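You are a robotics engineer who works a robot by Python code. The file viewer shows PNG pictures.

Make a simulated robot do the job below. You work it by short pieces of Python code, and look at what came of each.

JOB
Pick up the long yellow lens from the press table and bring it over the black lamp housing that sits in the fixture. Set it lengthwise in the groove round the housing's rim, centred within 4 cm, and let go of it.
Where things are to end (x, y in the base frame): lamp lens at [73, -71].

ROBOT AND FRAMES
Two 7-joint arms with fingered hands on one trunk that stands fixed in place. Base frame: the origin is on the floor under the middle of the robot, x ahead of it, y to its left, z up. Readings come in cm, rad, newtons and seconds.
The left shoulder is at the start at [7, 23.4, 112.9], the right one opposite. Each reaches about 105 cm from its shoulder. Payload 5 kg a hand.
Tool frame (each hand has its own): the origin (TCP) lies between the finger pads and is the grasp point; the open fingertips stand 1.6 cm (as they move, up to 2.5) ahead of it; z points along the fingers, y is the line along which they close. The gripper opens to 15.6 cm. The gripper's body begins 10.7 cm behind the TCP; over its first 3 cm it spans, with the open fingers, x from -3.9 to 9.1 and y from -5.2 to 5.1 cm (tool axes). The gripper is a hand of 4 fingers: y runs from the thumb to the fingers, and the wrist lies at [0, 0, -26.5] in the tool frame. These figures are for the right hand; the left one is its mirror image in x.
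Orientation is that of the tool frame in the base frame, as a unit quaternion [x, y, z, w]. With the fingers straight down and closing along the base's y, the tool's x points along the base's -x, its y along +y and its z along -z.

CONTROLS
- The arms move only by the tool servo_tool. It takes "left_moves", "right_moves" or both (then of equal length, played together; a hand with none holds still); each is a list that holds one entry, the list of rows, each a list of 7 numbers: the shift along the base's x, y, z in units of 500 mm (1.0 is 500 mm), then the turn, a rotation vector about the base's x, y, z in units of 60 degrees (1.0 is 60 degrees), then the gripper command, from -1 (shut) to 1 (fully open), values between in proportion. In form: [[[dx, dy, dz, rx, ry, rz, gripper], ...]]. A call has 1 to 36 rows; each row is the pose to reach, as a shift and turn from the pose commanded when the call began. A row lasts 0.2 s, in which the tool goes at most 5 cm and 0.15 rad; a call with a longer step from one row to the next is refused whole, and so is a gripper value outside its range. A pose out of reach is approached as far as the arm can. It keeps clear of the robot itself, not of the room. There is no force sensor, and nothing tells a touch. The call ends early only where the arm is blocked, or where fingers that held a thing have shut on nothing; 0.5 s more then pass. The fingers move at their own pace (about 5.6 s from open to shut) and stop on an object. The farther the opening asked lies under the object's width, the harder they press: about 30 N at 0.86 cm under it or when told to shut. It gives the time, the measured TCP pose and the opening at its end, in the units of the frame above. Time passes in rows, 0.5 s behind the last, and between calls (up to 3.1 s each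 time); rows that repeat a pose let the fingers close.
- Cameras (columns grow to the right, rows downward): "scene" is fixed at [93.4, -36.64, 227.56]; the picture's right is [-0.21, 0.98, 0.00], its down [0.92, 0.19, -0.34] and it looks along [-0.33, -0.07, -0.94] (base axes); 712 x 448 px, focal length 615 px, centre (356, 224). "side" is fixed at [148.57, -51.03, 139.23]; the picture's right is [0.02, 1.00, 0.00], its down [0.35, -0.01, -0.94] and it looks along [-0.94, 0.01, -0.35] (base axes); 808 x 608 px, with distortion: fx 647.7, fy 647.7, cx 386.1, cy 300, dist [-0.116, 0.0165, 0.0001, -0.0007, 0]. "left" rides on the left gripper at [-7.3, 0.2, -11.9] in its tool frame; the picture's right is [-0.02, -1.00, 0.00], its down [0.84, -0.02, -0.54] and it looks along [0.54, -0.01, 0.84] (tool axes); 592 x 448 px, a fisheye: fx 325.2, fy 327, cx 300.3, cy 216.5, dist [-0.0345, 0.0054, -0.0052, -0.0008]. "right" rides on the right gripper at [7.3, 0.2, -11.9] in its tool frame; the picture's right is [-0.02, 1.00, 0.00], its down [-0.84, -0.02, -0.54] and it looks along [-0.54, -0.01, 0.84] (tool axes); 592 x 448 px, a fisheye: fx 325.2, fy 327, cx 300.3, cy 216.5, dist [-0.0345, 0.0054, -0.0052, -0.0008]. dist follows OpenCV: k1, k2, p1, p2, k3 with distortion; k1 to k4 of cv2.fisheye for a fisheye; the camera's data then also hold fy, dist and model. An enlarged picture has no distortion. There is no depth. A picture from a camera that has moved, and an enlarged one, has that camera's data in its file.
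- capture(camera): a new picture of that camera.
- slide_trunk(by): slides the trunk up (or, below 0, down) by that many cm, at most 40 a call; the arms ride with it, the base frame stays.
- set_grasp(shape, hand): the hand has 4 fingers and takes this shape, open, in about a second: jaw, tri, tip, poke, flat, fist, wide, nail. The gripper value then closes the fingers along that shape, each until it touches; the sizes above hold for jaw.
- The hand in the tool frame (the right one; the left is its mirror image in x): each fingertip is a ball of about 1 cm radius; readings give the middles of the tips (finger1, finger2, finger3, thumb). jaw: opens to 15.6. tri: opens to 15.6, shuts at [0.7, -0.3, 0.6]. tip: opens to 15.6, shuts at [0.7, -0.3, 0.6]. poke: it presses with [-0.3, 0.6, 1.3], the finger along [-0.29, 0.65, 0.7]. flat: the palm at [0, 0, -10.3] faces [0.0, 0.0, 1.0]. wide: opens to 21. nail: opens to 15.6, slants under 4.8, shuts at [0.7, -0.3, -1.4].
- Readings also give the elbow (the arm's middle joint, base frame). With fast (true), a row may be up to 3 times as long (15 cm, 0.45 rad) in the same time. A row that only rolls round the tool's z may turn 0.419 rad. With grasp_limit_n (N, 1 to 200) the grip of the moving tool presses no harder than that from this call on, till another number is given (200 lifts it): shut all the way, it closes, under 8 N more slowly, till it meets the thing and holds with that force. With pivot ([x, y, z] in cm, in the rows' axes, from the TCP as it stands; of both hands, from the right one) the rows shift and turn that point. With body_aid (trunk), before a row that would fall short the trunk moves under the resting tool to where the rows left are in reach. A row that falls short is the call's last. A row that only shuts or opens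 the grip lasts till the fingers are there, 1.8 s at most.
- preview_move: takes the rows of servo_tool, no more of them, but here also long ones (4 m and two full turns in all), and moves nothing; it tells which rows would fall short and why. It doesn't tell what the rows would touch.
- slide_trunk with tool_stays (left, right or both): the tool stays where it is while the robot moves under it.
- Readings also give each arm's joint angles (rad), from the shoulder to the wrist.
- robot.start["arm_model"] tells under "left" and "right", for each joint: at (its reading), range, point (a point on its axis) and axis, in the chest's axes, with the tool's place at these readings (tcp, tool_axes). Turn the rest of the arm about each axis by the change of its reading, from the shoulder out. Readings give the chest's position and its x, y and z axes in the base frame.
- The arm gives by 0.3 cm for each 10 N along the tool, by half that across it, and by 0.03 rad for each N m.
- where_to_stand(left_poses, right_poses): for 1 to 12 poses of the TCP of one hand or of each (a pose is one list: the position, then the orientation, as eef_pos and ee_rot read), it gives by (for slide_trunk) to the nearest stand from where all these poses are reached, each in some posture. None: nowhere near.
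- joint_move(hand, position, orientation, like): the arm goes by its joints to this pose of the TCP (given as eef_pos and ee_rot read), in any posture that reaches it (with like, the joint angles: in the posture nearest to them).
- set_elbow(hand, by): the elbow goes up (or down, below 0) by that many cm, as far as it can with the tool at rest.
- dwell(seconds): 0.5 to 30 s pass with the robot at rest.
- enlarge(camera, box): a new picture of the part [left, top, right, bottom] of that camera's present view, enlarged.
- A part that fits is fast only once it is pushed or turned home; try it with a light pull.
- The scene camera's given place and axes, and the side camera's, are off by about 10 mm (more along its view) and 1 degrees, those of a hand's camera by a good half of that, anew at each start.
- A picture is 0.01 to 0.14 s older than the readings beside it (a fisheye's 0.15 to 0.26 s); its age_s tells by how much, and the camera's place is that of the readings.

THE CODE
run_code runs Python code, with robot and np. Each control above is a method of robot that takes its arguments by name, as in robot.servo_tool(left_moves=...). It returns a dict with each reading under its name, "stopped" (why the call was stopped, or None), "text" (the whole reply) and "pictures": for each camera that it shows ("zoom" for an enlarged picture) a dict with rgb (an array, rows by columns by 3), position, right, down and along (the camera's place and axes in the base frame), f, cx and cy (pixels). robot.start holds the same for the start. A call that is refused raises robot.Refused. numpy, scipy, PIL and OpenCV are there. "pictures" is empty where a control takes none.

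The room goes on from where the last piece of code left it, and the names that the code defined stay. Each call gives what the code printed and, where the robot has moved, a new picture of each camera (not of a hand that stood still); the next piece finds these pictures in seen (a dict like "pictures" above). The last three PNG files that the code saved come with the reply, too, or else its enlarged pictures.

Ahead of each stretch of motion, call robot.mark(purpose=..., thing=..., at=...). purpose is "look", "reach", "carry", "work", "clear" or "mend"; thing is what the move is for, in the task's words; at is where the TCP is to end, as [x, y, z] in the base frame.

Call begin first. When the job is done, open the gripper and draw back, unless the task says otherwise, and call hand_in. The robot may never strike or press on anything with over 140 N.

Request:
begin()

```text
The code runs in /workdir/runs/start0.
time_s: 0.0
left_eef_pos: [53.22, -4.25, 118.41]
left_ee_rot: [0.001, 1.0, 0.0, 0.0]
left_width: 15.6
left_shape: jaw
left_fingertips: [[-2.14, 8.77, 0.68], [2.23, 8.86, 0.59], [2.19, -8.79, 0.65], [-2.15, -8.82, 0.69]]
left_joint angles: [1.944, 0.309, -1.316, 1.288, -1.306, 2.011, -0.487]
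left_elbow: [39.1, 31.13, 126.24]
right_eef_pos: [33.6, -41.62, 119.44]
right_ee_rot: [0.0, 1.0, 0.0, 0.0]
right_width: 15.58
right_shape: jaw
right_fingertips: [[2.25, 8.72, 0.62], [-2.22, 8.71, 0.58], [-2.3, -8.64, 0.64], [2.23, -8.68, 0.63]]
right_joint angles: [0.674, 2.489, -0.33, 1.95, -0.723, 1.747, 1.555]
right_elbow: [-7.8, -45.2, 135.95]
trunk travel left (down, up): [-51.5, 42.5]
chest position: [0.03, 0.05, 112.9]
chest axes: [[1.0, 0.0002, -0.0001], [-0.0002, 1.0, 0.0002], [0.0001, -0.0002, 1.0]]
at 0 s; pictures: scene, right, left, side
```

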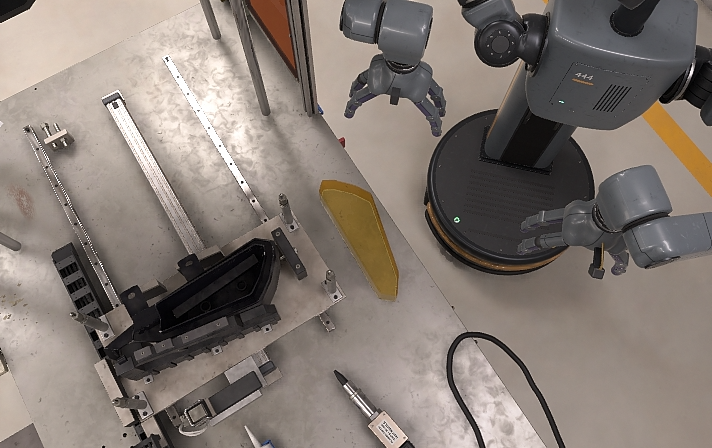

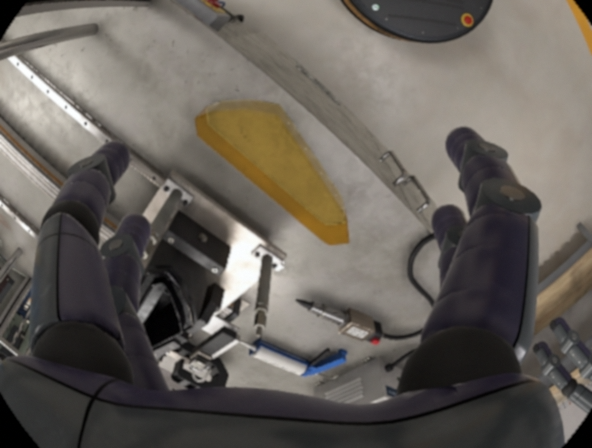

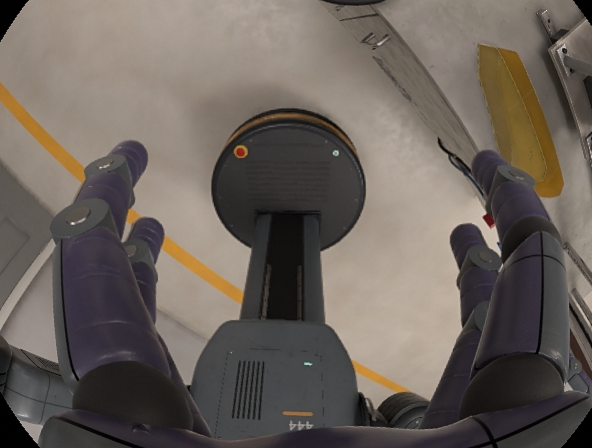

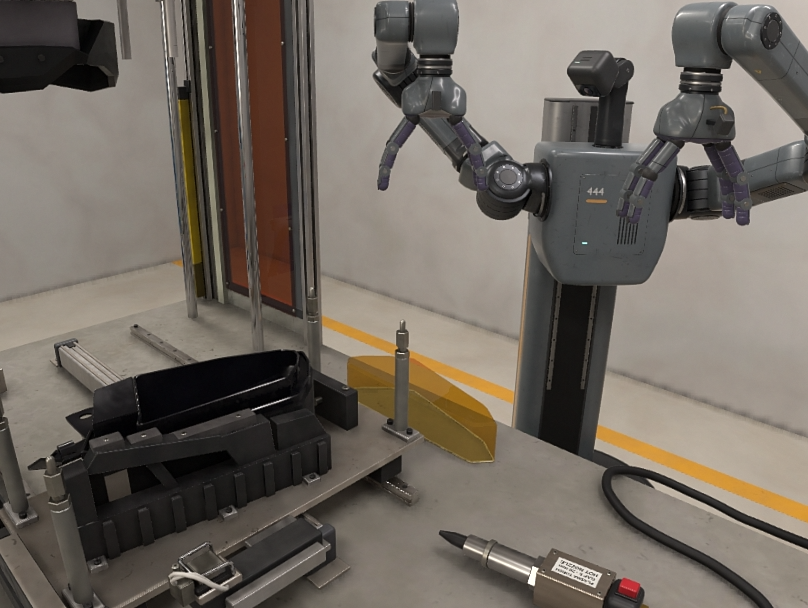

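```python
print(robot.start.keys())
for k,v in robot.start['pictures'].items():
    print(k,{a:b for a,b in v.items() if a!='rgb'})
print(robot.start['arm_model'])
z1=robot.enlarge(camera='scene',box=[290,160,450,320])
z2=robot.enlarge(camera='scene',box=[90,200,330,390])
z3=robot.enlarge(camera='side',box=[320,320,520,480])
for z in (z1,z2,z3): print({a:(b if a!='rgb' else b.shape) for a,b in z['pictures']['zoom'].items()})
```

```text
dict_keys(['stopped', 'text', 'time_s', 'left_eef_pos', 'left_ee_rot', 'left_width', 'left_shape', 'left_fingertips', 'left_joint angles', 'left_elbow', 'right_eef_pos', 'right_ee_rot', 'right_width', 'right_shape', 'right_fingertips', 'right_joint angles', 'right_elbow', 'trunk travel left (down, up)', 'chest position', 'chest axes', 'pictures', 'arm_model'])
scene {'position': array([ 93.4 , -36.64, 227.56]), 'right': array([-0.2057,  0.9786,  0.    ]), 'down': array([ 0.9216,  0.1937, -0.3363]), 'along': array([-0.3291, -0.0692, -0.9418]), 'f': 615.4, 'cx': 356.0, 'cy': 224.0, 'age_s': 0.035}
right {'position': array([ 26.45, -41.37, 131.2 ]), 'right': array([ 2.260e-02,  9.997e-01, -8.000e-04]), 'down': array([ 0.8384, -0.0185,  0.5447]), 'along': array([ 0.5446, -0.0131, -0.8386]), 'f': 325.2, 'cx': 300.3, 'cy': 216.5, 'fy': 327.0, 'dist': array([-0.0345,  0.0054, -0.0052, -0.0008]), 'model': 'fisheye', 'age_s': 0.199}
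left {'position': array([ 60.66,  -3.88, 130.55]), 'right': array([ 0.0241, -0.9997, -0.0013]), 'down': array([-0.8377, -0.0209,  0.5458]), 'along': array([-0.5456, -0.012 , -0.838 ]), 'f': 325.2, 'cx': 300.3, 'cy': 216.5, 'fy': 327.0, 'dist': array([-0.0345,  0.0054, -0.0052, -0.0008]), 'model': 'fisheye', 'age_s': 0.182}
side {'position': array([148.57, -51.03, 139.23]), 'right': array([0.0155, 0.9999, 0.    ]), 'down': array([ 0.3482, -0.0054, -0.9374]), 'along': array([-0.9373,  0.0146, -0.3482]), 'f': 647.7, 'cx': 386.1, 'cy': 300.0, 'fy': 647.7, 'dist': array([-1.16e-01,  1.65e-02,  1.00e-04, -7.00e-04,  0.00e+00]), 'model': 'radial', 'age_s': 0.025}
{'left': {'at': [1.94395, 0.3098, -1.3165, 1.28788, -1.30498, 2.00992, -0.4866], 'range': [[-1.15192, 2.96706], [-0.40143, 2.56563], [-2.56563, 2.56563], [0.03491, 2.51327], [-2.86234, 2.86234], [-2.00713, 2.00713], [-3.00197, 3.00197]], 'point': [[6.99, 15.72, 0.01], [6.99, 23.38, 0.0], [16.34, 26.59, 3.67], [38.75, 31.06, 13.33], [47.1, 22.05, 19.86], [53.27, -4.11, 32.08], [53.27, -4.11, 26.58]], 'axis': [[0.0, -1.0, 0.0002], [-0.3646, 0.0002, 0.9312], [-0.8868, -0.3049, -0.3472], [0.4243, -0.2398, -0.8732], [-0.4233, 0.8, -0.4253], [0.8839, 0.4677, 0.0001], [-0.0002, 0.0001, 1.0]], 'slides': [False, False, False, False, False, False, False], 'tcp': [53.28, -4.11, 5.62], 'tool_axes': [[-1.0, -0.0002, -0.0002], [-0.0002, 1.0, -0.0001], [0.0002, -0.0001, -1.0]]}, 'right': {'at': [0.67352, 2.48866, -0.32952, 1.94953, -0.72309, 1.74777, 1.55596], 'range': [[-1.15192, 2.96706], [-0.40143, 2.56563], [-2.56563, 2.56563], [0.03491, 2.51327], [-2.86234, 2.86234], [-2.00713, 2.00713], [-3.00197, 3.00197]], 'point': [[6.99, -15.68, 0.01], [6.99, -23.34, 0.01], [1.76, -29.74, 6.56], [-7.59, -45.53, 23.26], [5.25, -47.89, 28.07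], [33.63, -41.51, 33.13], [33.63, -41.51, 27.63]], 'axis': [[0.0, -1.0, 0.0002], [-0.7815, -0.0001, -0.6238], [-0.4955, -0.6075, 0.6209], [-0.1057, 0.7516, 0.6511], [0.9843, -0.0141, 0.1761], [0.0144, 0.9999, -0.0004], [0.0001, -0.0004, -1.0]], 'slides': [False, False, False, False, False, False, False], 'tcp': [33.64, -41.52, 6.67], 'tool_axes': [[-1.0, -0.0005, -0.0001], [-0.0005, 1.0, -0.0004], [0.0001, -0.0004, -1.0]]}}
{'position': array([ 93.4 , -36.64, 227.56]), 'right': array([-0.2057,  0.9786,  0.    ]), 'down': array([ 0.9216,  0.1937, -0.3363]), 'along': array([-0.3291, -0.0692, -0.9418]), 'f': 1723.2, 'cx': 316.8, 'cy': 179.2, 'age_s': 0.035, 'rgb': (448, 712, 3)}
{'position': array([ 93.4 , -36.64, 227.56]), 'right': array([-0.2057,  0.9786,  0.    ]), 'down': array([ 0.9216,  0.1937, -0.3363]), 'along': array([-0.3291, -0.0692, -0.9418]), 'f': 1451.1, 'cx': 700.3, 'cy': 56.6, 'age_s': 0.035, 'rgb': (448, 712, 3)}
{'position': array([148.57, -51.03, 139.23]), 'right': array([0.0155, 0.9999, 0.    ]), 'down': array([ 0.3482, -0.0054, -0.9374]), 'along': array([-0.9373,  0.0146, -0.3482]), 'f': 2426.2, 'cx': 274.4, 'cy': -75.0, 'age_s': 0.025, 'rgb': (609, 808, 3)}
at 0 s; pictures: 002_zoom.png, 003_zoom.png, 004_zoom.png
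```

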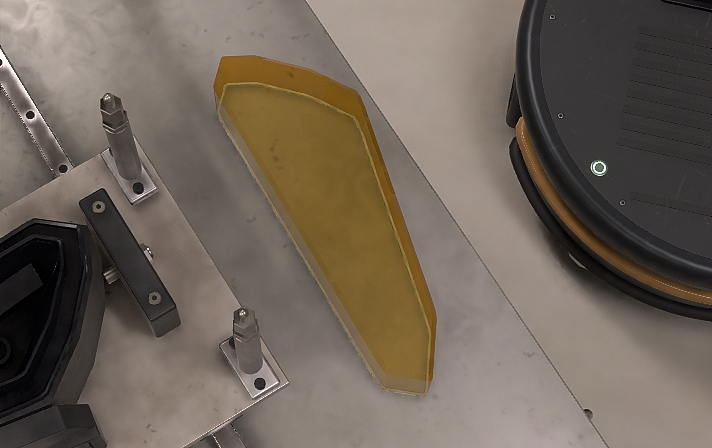

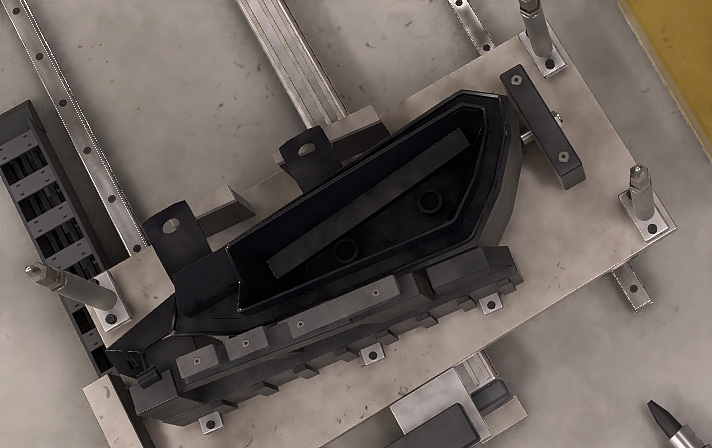

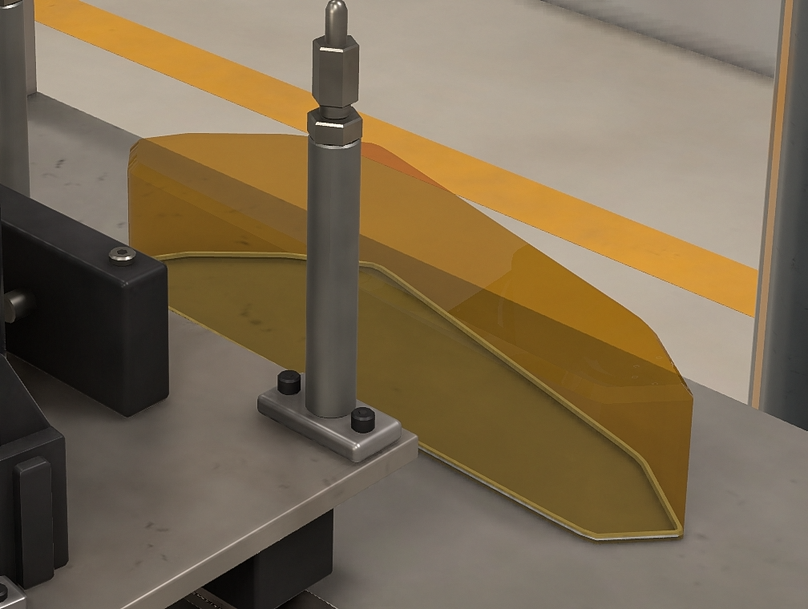

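```python
from PIL import Image
import cv2
def save(z,name,gamma=1.0,s=1):
    a=z['rgb'].astype(float)/255
    a=(a**gamma*255).astype(np.uint8)
    im=Image.fromarray(a)
    if s!=1: im=im.resize((int(im.width*s),int(im.height*s)),Image.BICUBIC)
    im.save(name)
H1=robot.enlarge(camera='scene',box=[135,230,295,340])['pictures']['zoom']
H2=robot.enlarge(camera='side',box=[60,320,340,480])['pictures']['zoom']
save(H1,'h1.png',0.5,2);save(H2,'h2.png',0.5,1.75)
for z in (H1,H2): print({a:(b if a!='rgb' else b.shape) for a,b in z.items()})
```

```text
{'position': array([ 93.4 , -36.64, 227.56]), 'right': array([-0.2057,  0.9786,  0.    ]), 'down': array([ 0.9216,  0.1937, -0.3363]), 'along': array([-0.3291, -0.0692, -0.9418]), 'f': 2506.5, 'cx': 930.3, 'cy': -24.4, 'age_s': 0.035, 'rgb': (448, 712, 3)}
{'position': array([148.57, -51.03, 139.23]), 'right': array([0.0155, 0.9999, 0.    ]), 'down': array([ 0.3482, -0.0054, -0.9374]), 'along': array([-0.9373,  0.0146, -0.3482]), 'f': 1787.1, 'cx': 935.2, 'cy': 18.6, 'age_s': 0.025, 'rgb': (609, 808, 3)}
at 0 s; pictures: h1.png, h2.png
```

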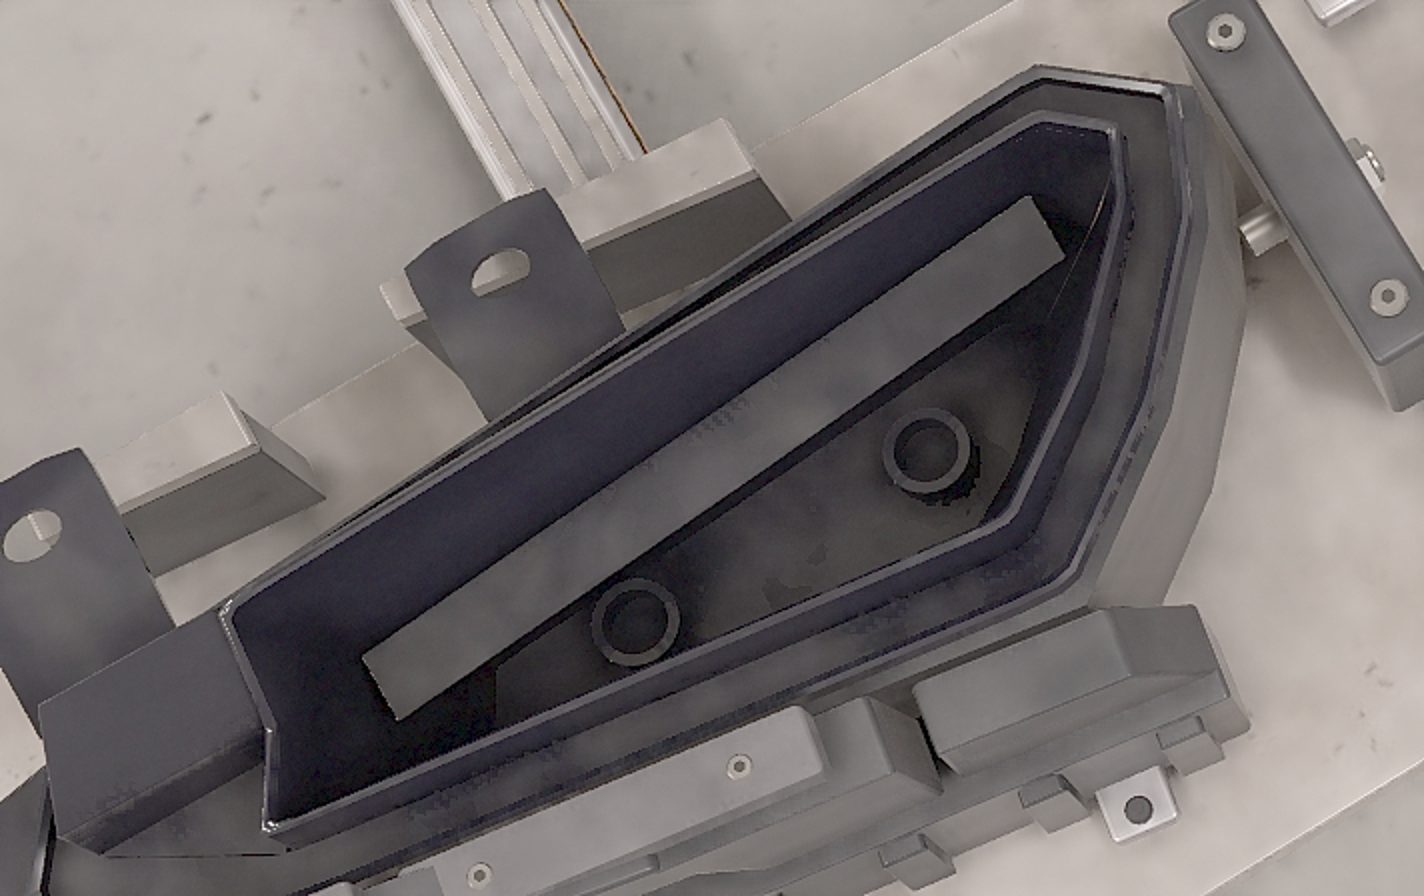

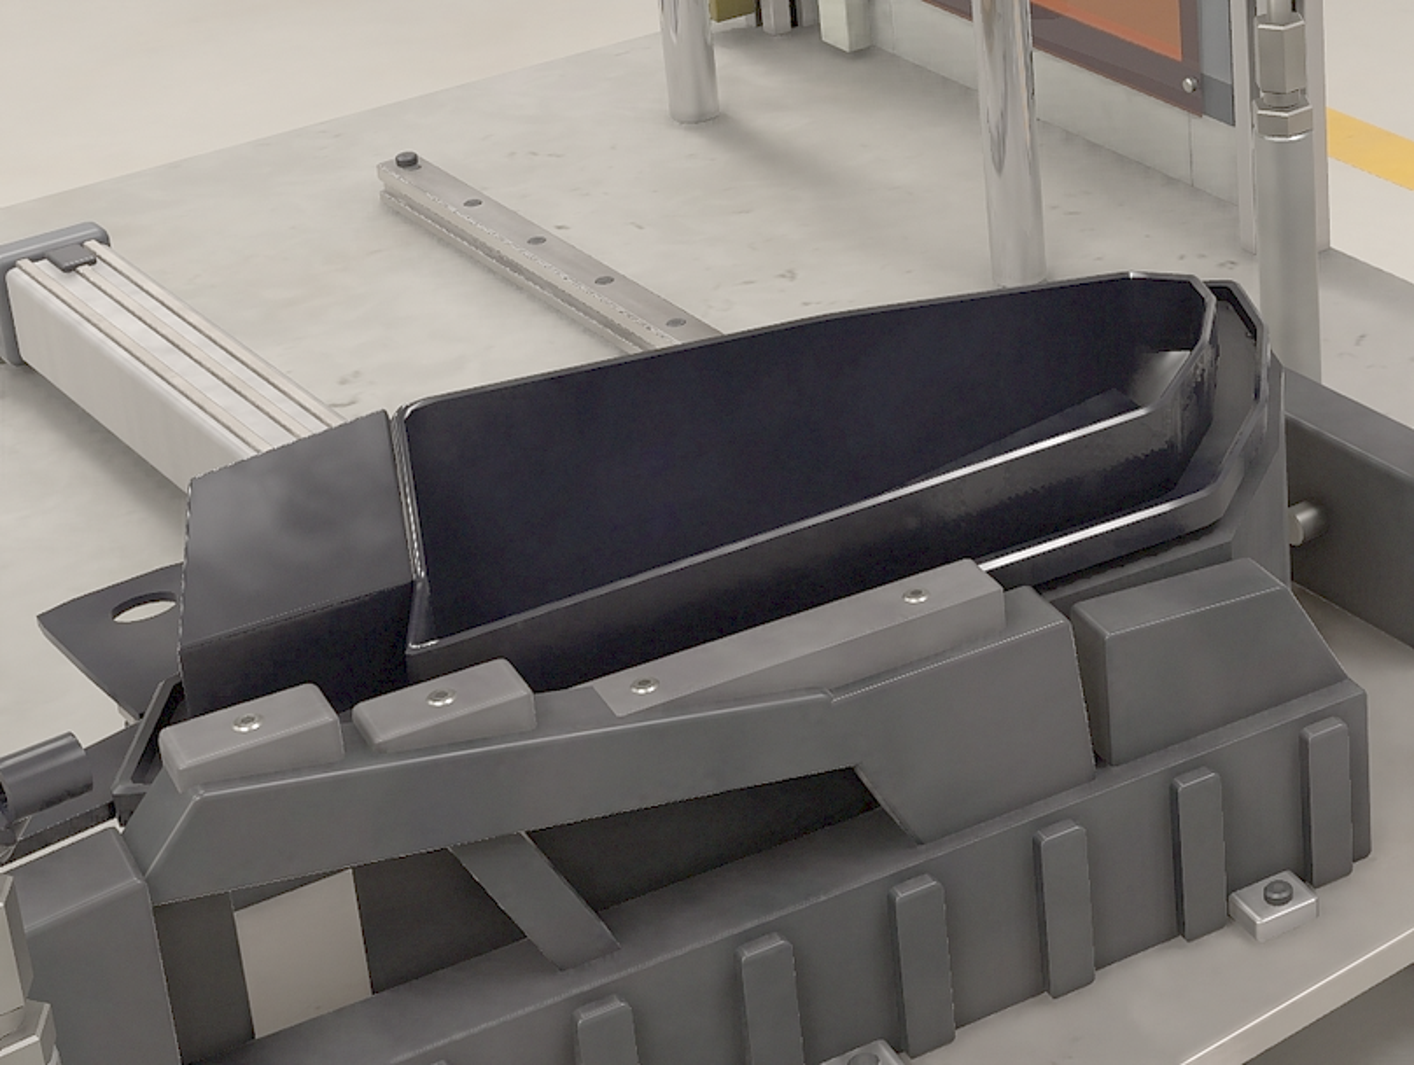

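```python
H3=robot.enlarge(camera='scene',box=[95,280,215,370])['pictures']['zoom']
H4=robot.enlarge(camera='side',box=[20,360,200,500])['pictures']['zoom']
H5=robot.enlarge(camera='scene',box=[110,225,300,365])['pictures']['zoom']
save(H3,'h3.png',0.5,2);save(H4,'h4.png',0.5,1.75);save(H5,'h5.png',0.5,2)
for z in (H3,H4,H5): print({a:(b if a!='rgb' else b.shape) for a,b in z.items()})
```

```text
{'position': array([ 93.4 , -36.64, 227.56]), 'right': array([-0.2057,  0.9786,  0.    ]), 'down': array([ 0.9216,  0.1937, -0.3363]), 'along': array([-0.3291, -0.0692, -0.9418]), 'f': 3063.5, 'cx': 1356.5, 'cy': -278.8, 'age_s': 0.035, 'rgb': (448, 712, 3)}
{'position': array([148.57, -51.03, 139.23]), 'right': array([0.0155, 0.9999, 0.    ]), 'down': array([ 0.3482, -0.0054, -0.9374]), 'along': array([-0.9373,  0.0146, -0.3482]), 'f': 2636.5, 'cx': 1569.3, 'cy': -246.7, 'age_s': 0.025, 'rgb': (609, 808, 3)}
{'position': array([ 93.4 , -36.64, 227.56]), 'right': array([-0.2057,  0.9786,  0.    ]), 'down': array([ 0.9216,  0.1937, -0.3363]), 'along': array([-0.3291, -0.0692, -0.9418]), 'f': 1969.4, 'cx': 839.2, 'cy': -3.2, 'age_s': 0.035, 'rgb': (448, 712, 3)}
at 0 s; pictures: h3.png, h4.png, h5.png
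```

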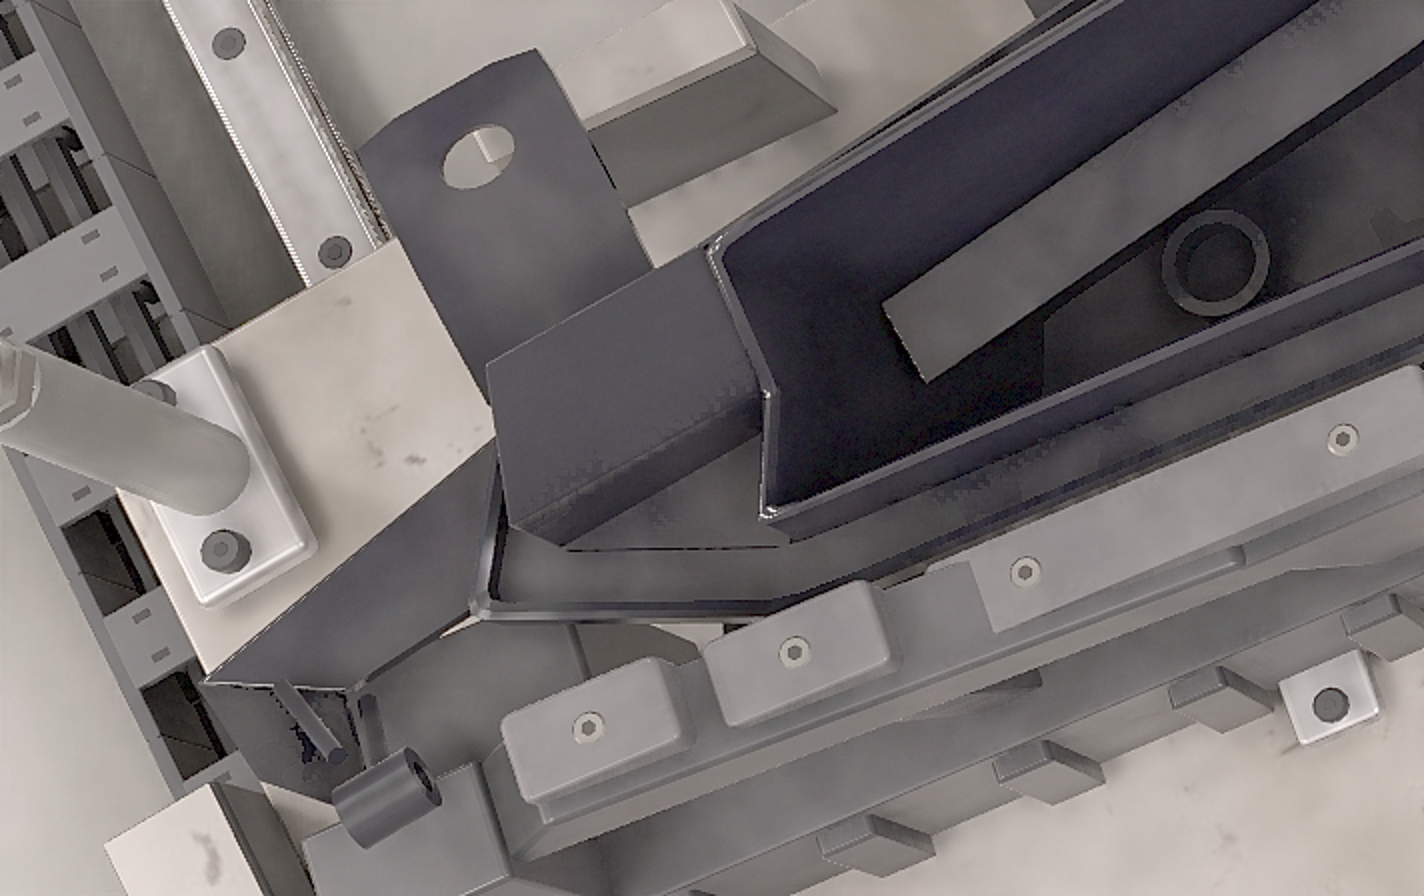

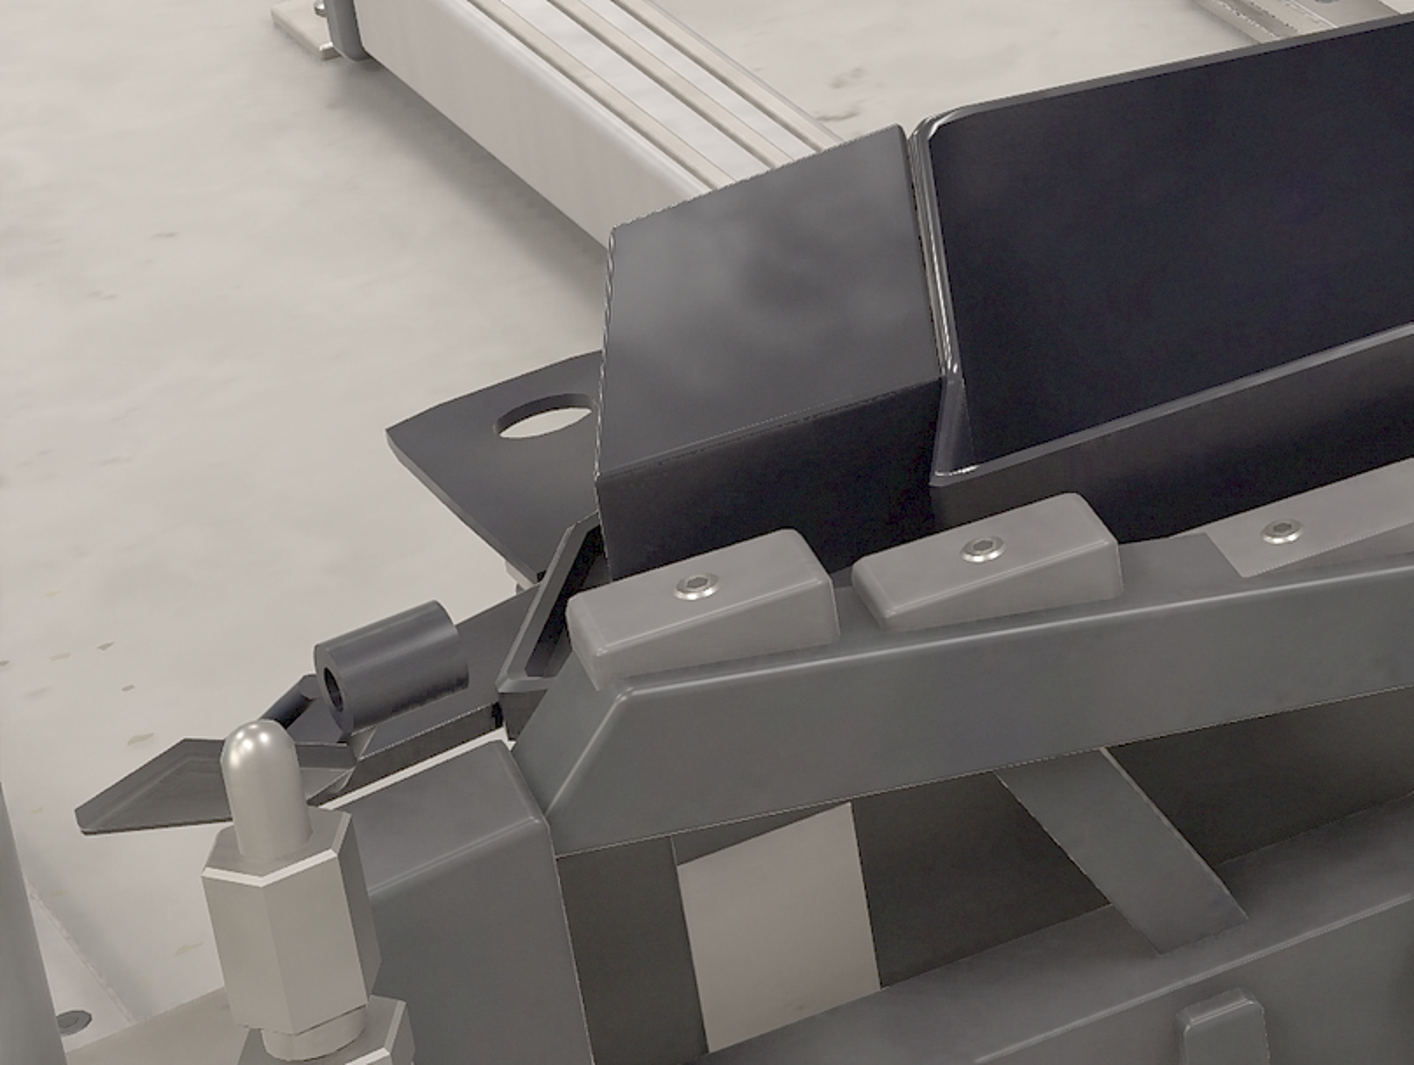

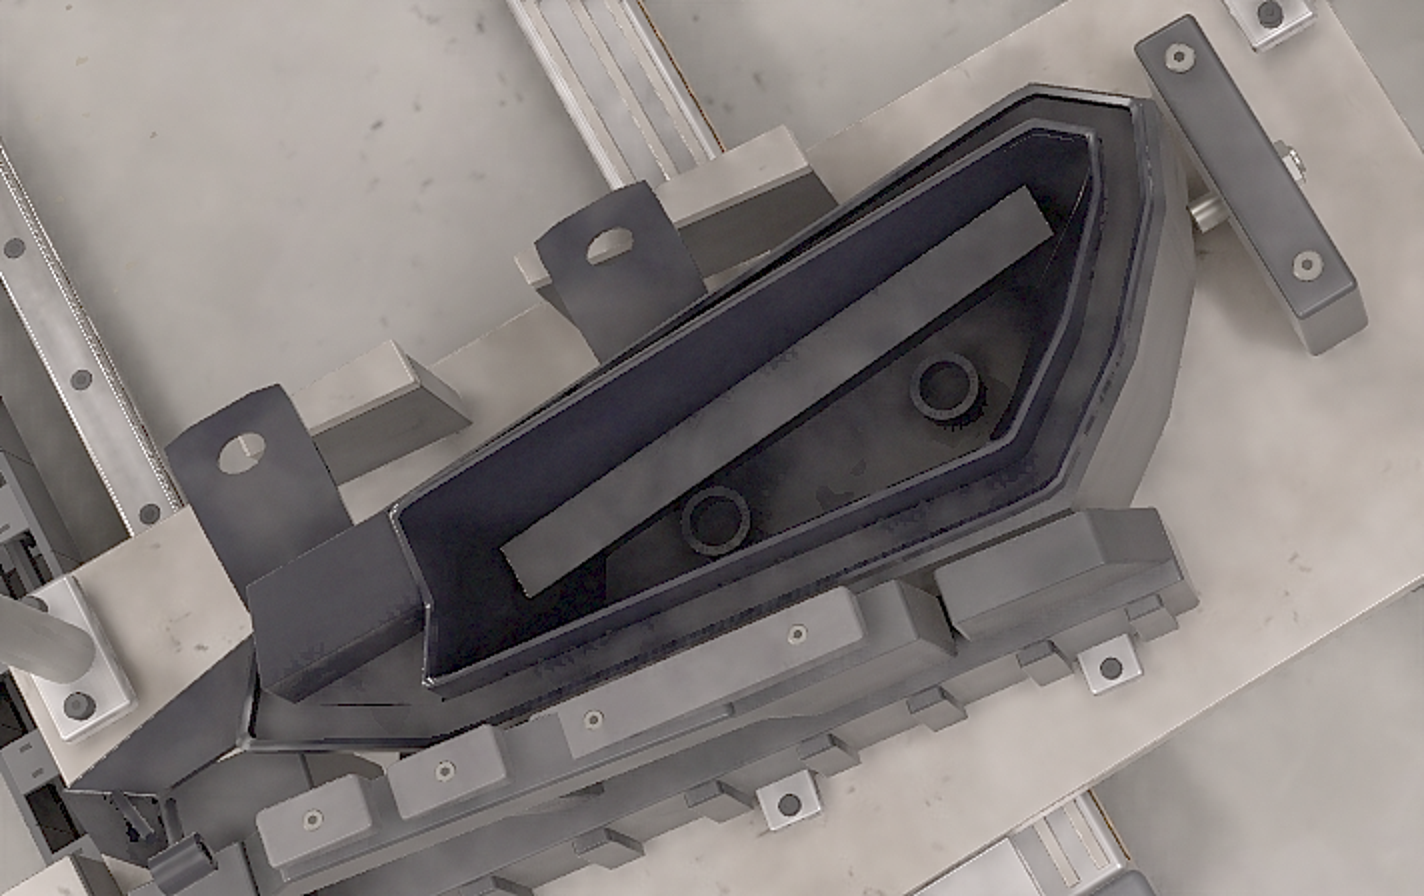

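```python
L1=robot.enlarge(camera='scene',box=[300,172,420,308])['pictures']['zoom']
L2=robot.enlarge(camera='right',box=[180,85,370,255])['pictures']['zoom']
L3=robot.enlarge(camera='left',box=[450,30,592,210])['pictures']['zoom']
save(L1,'l1.png',0.8,2);save(L2,'l2.png',0.8,2);save(L3,'l3.png',0.8,2)
for z in (L1,L2,L3): print({a:(b if a!='rgb' else b.shape) for a,b in z.items()})
```

```text
{'position': array([ 93.4 , -36.64, 227.56]), 'right': array([-0.2057,  0.9786,  0.    ]), 'down': array([ 0.9216,  0.1937, -0.3363]), 'along': array([-0.3291, -0.0692, -0.9418]), 'f': 2027.3, 'cx': 342.8, 'cy': 171.3, 'age_s': 0.035, 'rgb': (448, 712, 3)}
{'position': array([ 26.45, -41.37, 131.2 ]), 'right': array([ 2.260e-02,  9.997e-01, -8.000e-04]), 'down': array([ 0.8384, -0.0185,  0.5447]), 'along': array([ 0.5446, -0.0131, -0.8386]), 'f': 911.9, 'cx': 379.9, 'cy': 445.5, 'age_s': 0.199, 'rgb': (592, 592, 3)}
{'position': array([ 60.66,  -3.88, 130.55]), 'right': array([ 0.0241, -0.9997, -0.0013]), 'down': array([-0.8377, -0.0209,  0.5458]), 'along': array([-0.5456, -0.012 , -0.838 ]), 'f': 485.4, 'cx': -242.9, 'cy': 566.5, 'age_s': 0.182, 'rgb': (592, 592, 3)}
at 0 s; pictures: l1.png, l2.png, l3.png
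```

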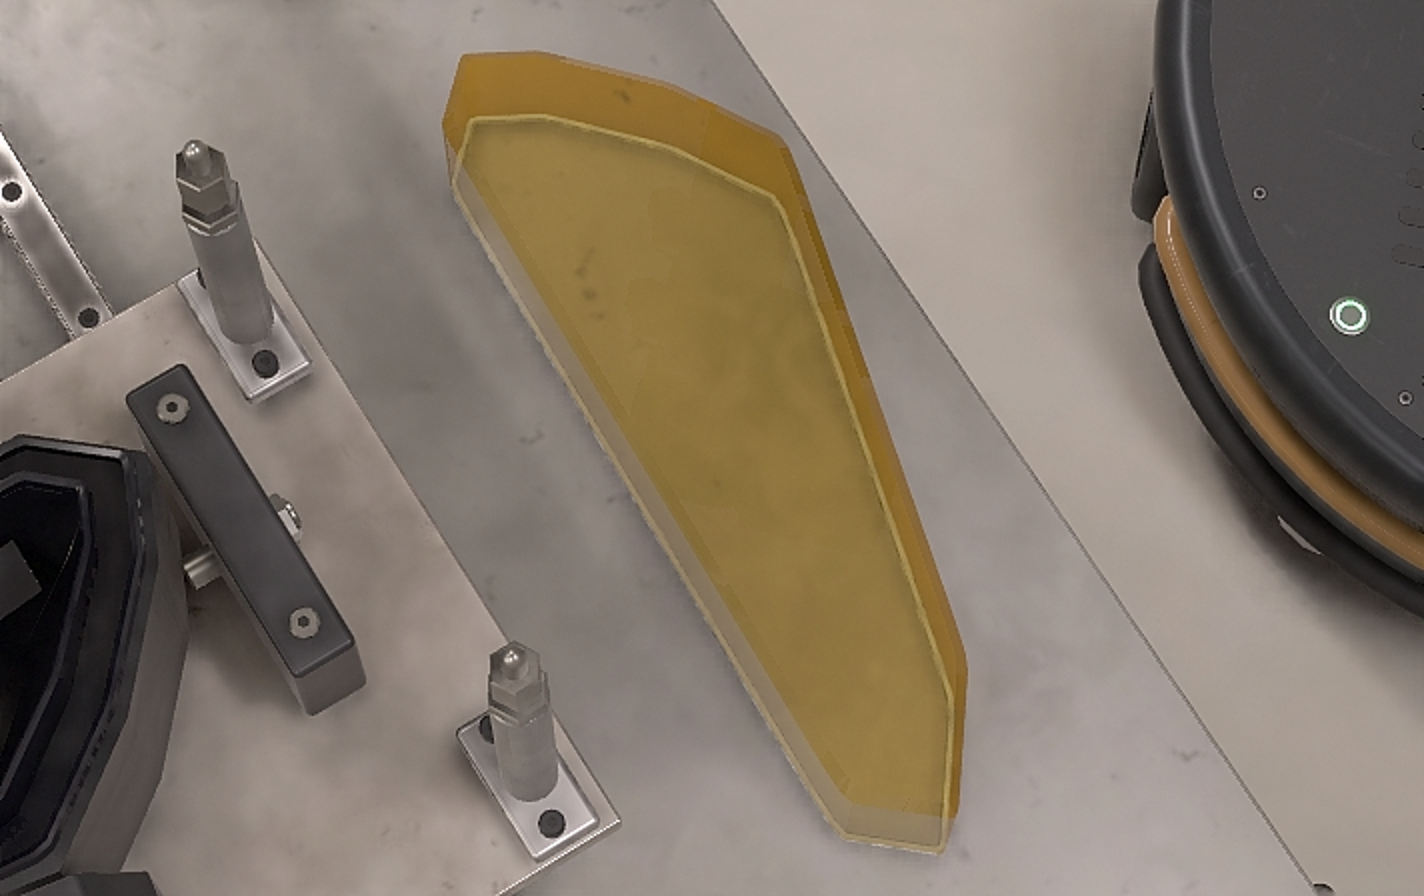

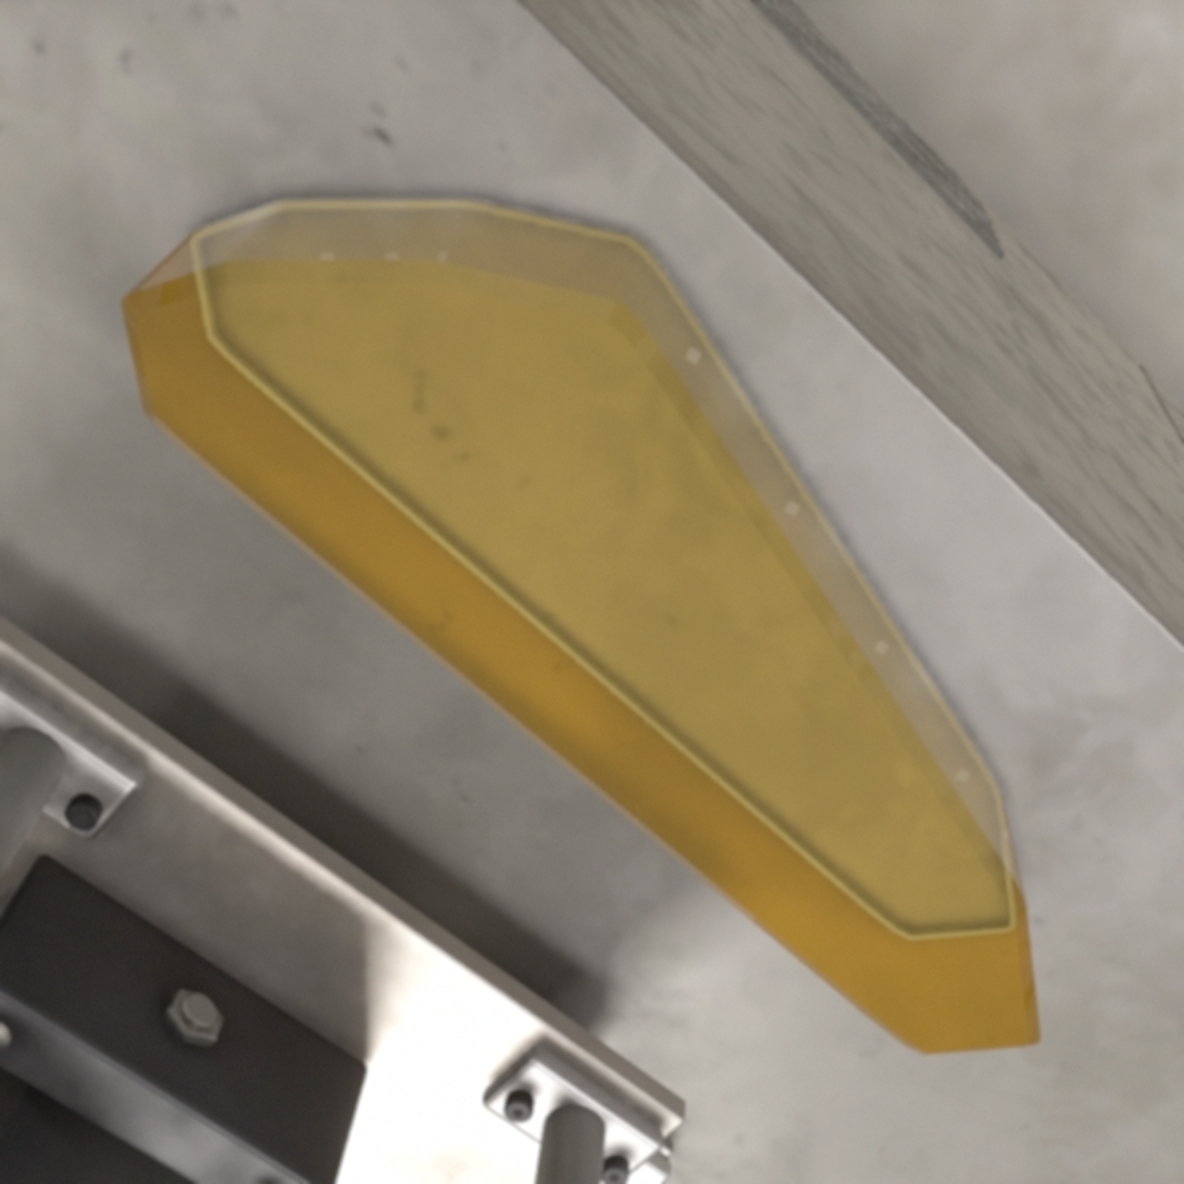

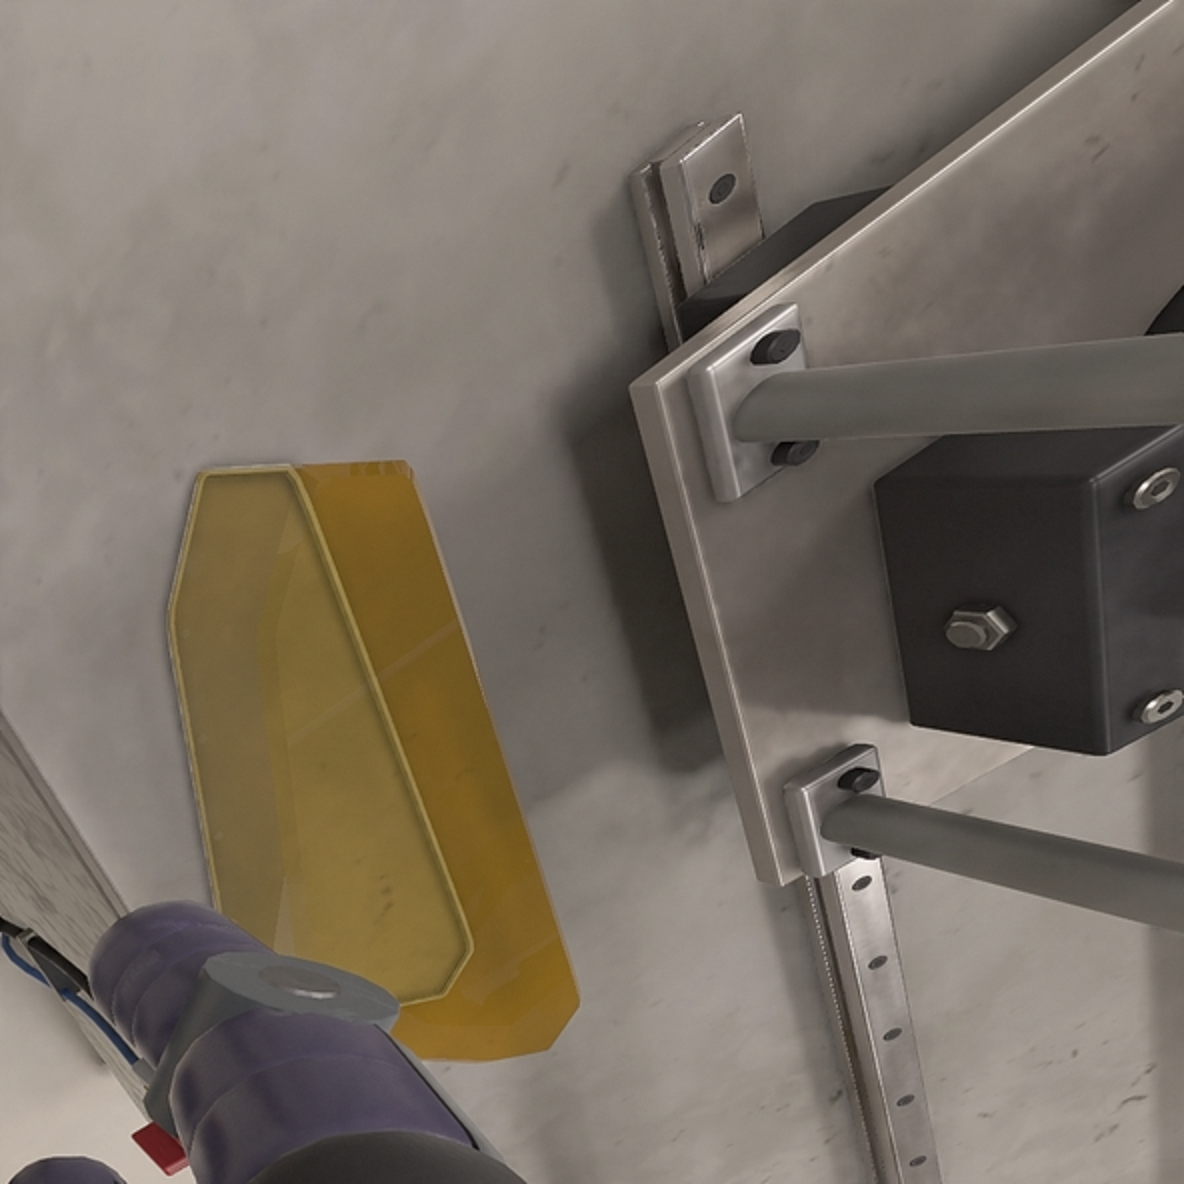

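```python
R2=robot.enlarge(camera='right',box=[120,170,310,370])['pictures']['zoom']
S2=robot.enlarge(camera='side',box=[240,275,520,515])['pictures']['zoom']
S3=robot.enlarge(camera='side',box=[0,380,320,608])['pictures']['zoom']
save(R2,'r2.png',0.6,2);save(S2,'s2.png',0.6,1.75);save(S3,'s3.png',0.6,1.75)
for z in (R2,S2,S3): print({a:(b if a!='rgb' else b.shape) for a,b in z.items()})
```

```text
{'position': array([ 26.45, -41.37, 131.2 ]), 'right': array([ 2.260e-02,  9.997e-01, -8.000e-04]), 'down': array([ 0.8384, -0.0185,  0.5447]), 'along': array([ 0.5446, -0.0131, -0.8386]), 'f': 787.3, 'cx': 557.2, 'cy': 127.5, 'age_s': 0.199, 'rgb': (592, 592, 3)}
{'position': array([148.57, -51.03, 139.23]), 'right': array([0.0155, 0.9999, 0.    ]), 'down': array([ 0.3482, -0.0054, -0.9374]), 'along': array([-0.9373,  0.0146, -0.3482]), 'f': 1616.2, 'cx': 419.2, 'cy': 62.6, 'age_s': 0.025, 'rgb': (609, 808, 3)}
{'position': array([148.57, -51.03, 139.23]), 'right': array([0.0155, 0.9999, 0.    ]), 'down': array([ 0.3482, -0.0054, -0.9374]), 'along': array([-0.9373,  0.0146, -0.3482]), 'f': 1502.6, 'cx': 961.6, 'cy': -172.4, 'age_s': 0.025, 'rgb': (609, 808, 3)}
at 0 s; pictures: r2.png, s2.png, s3.png
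```

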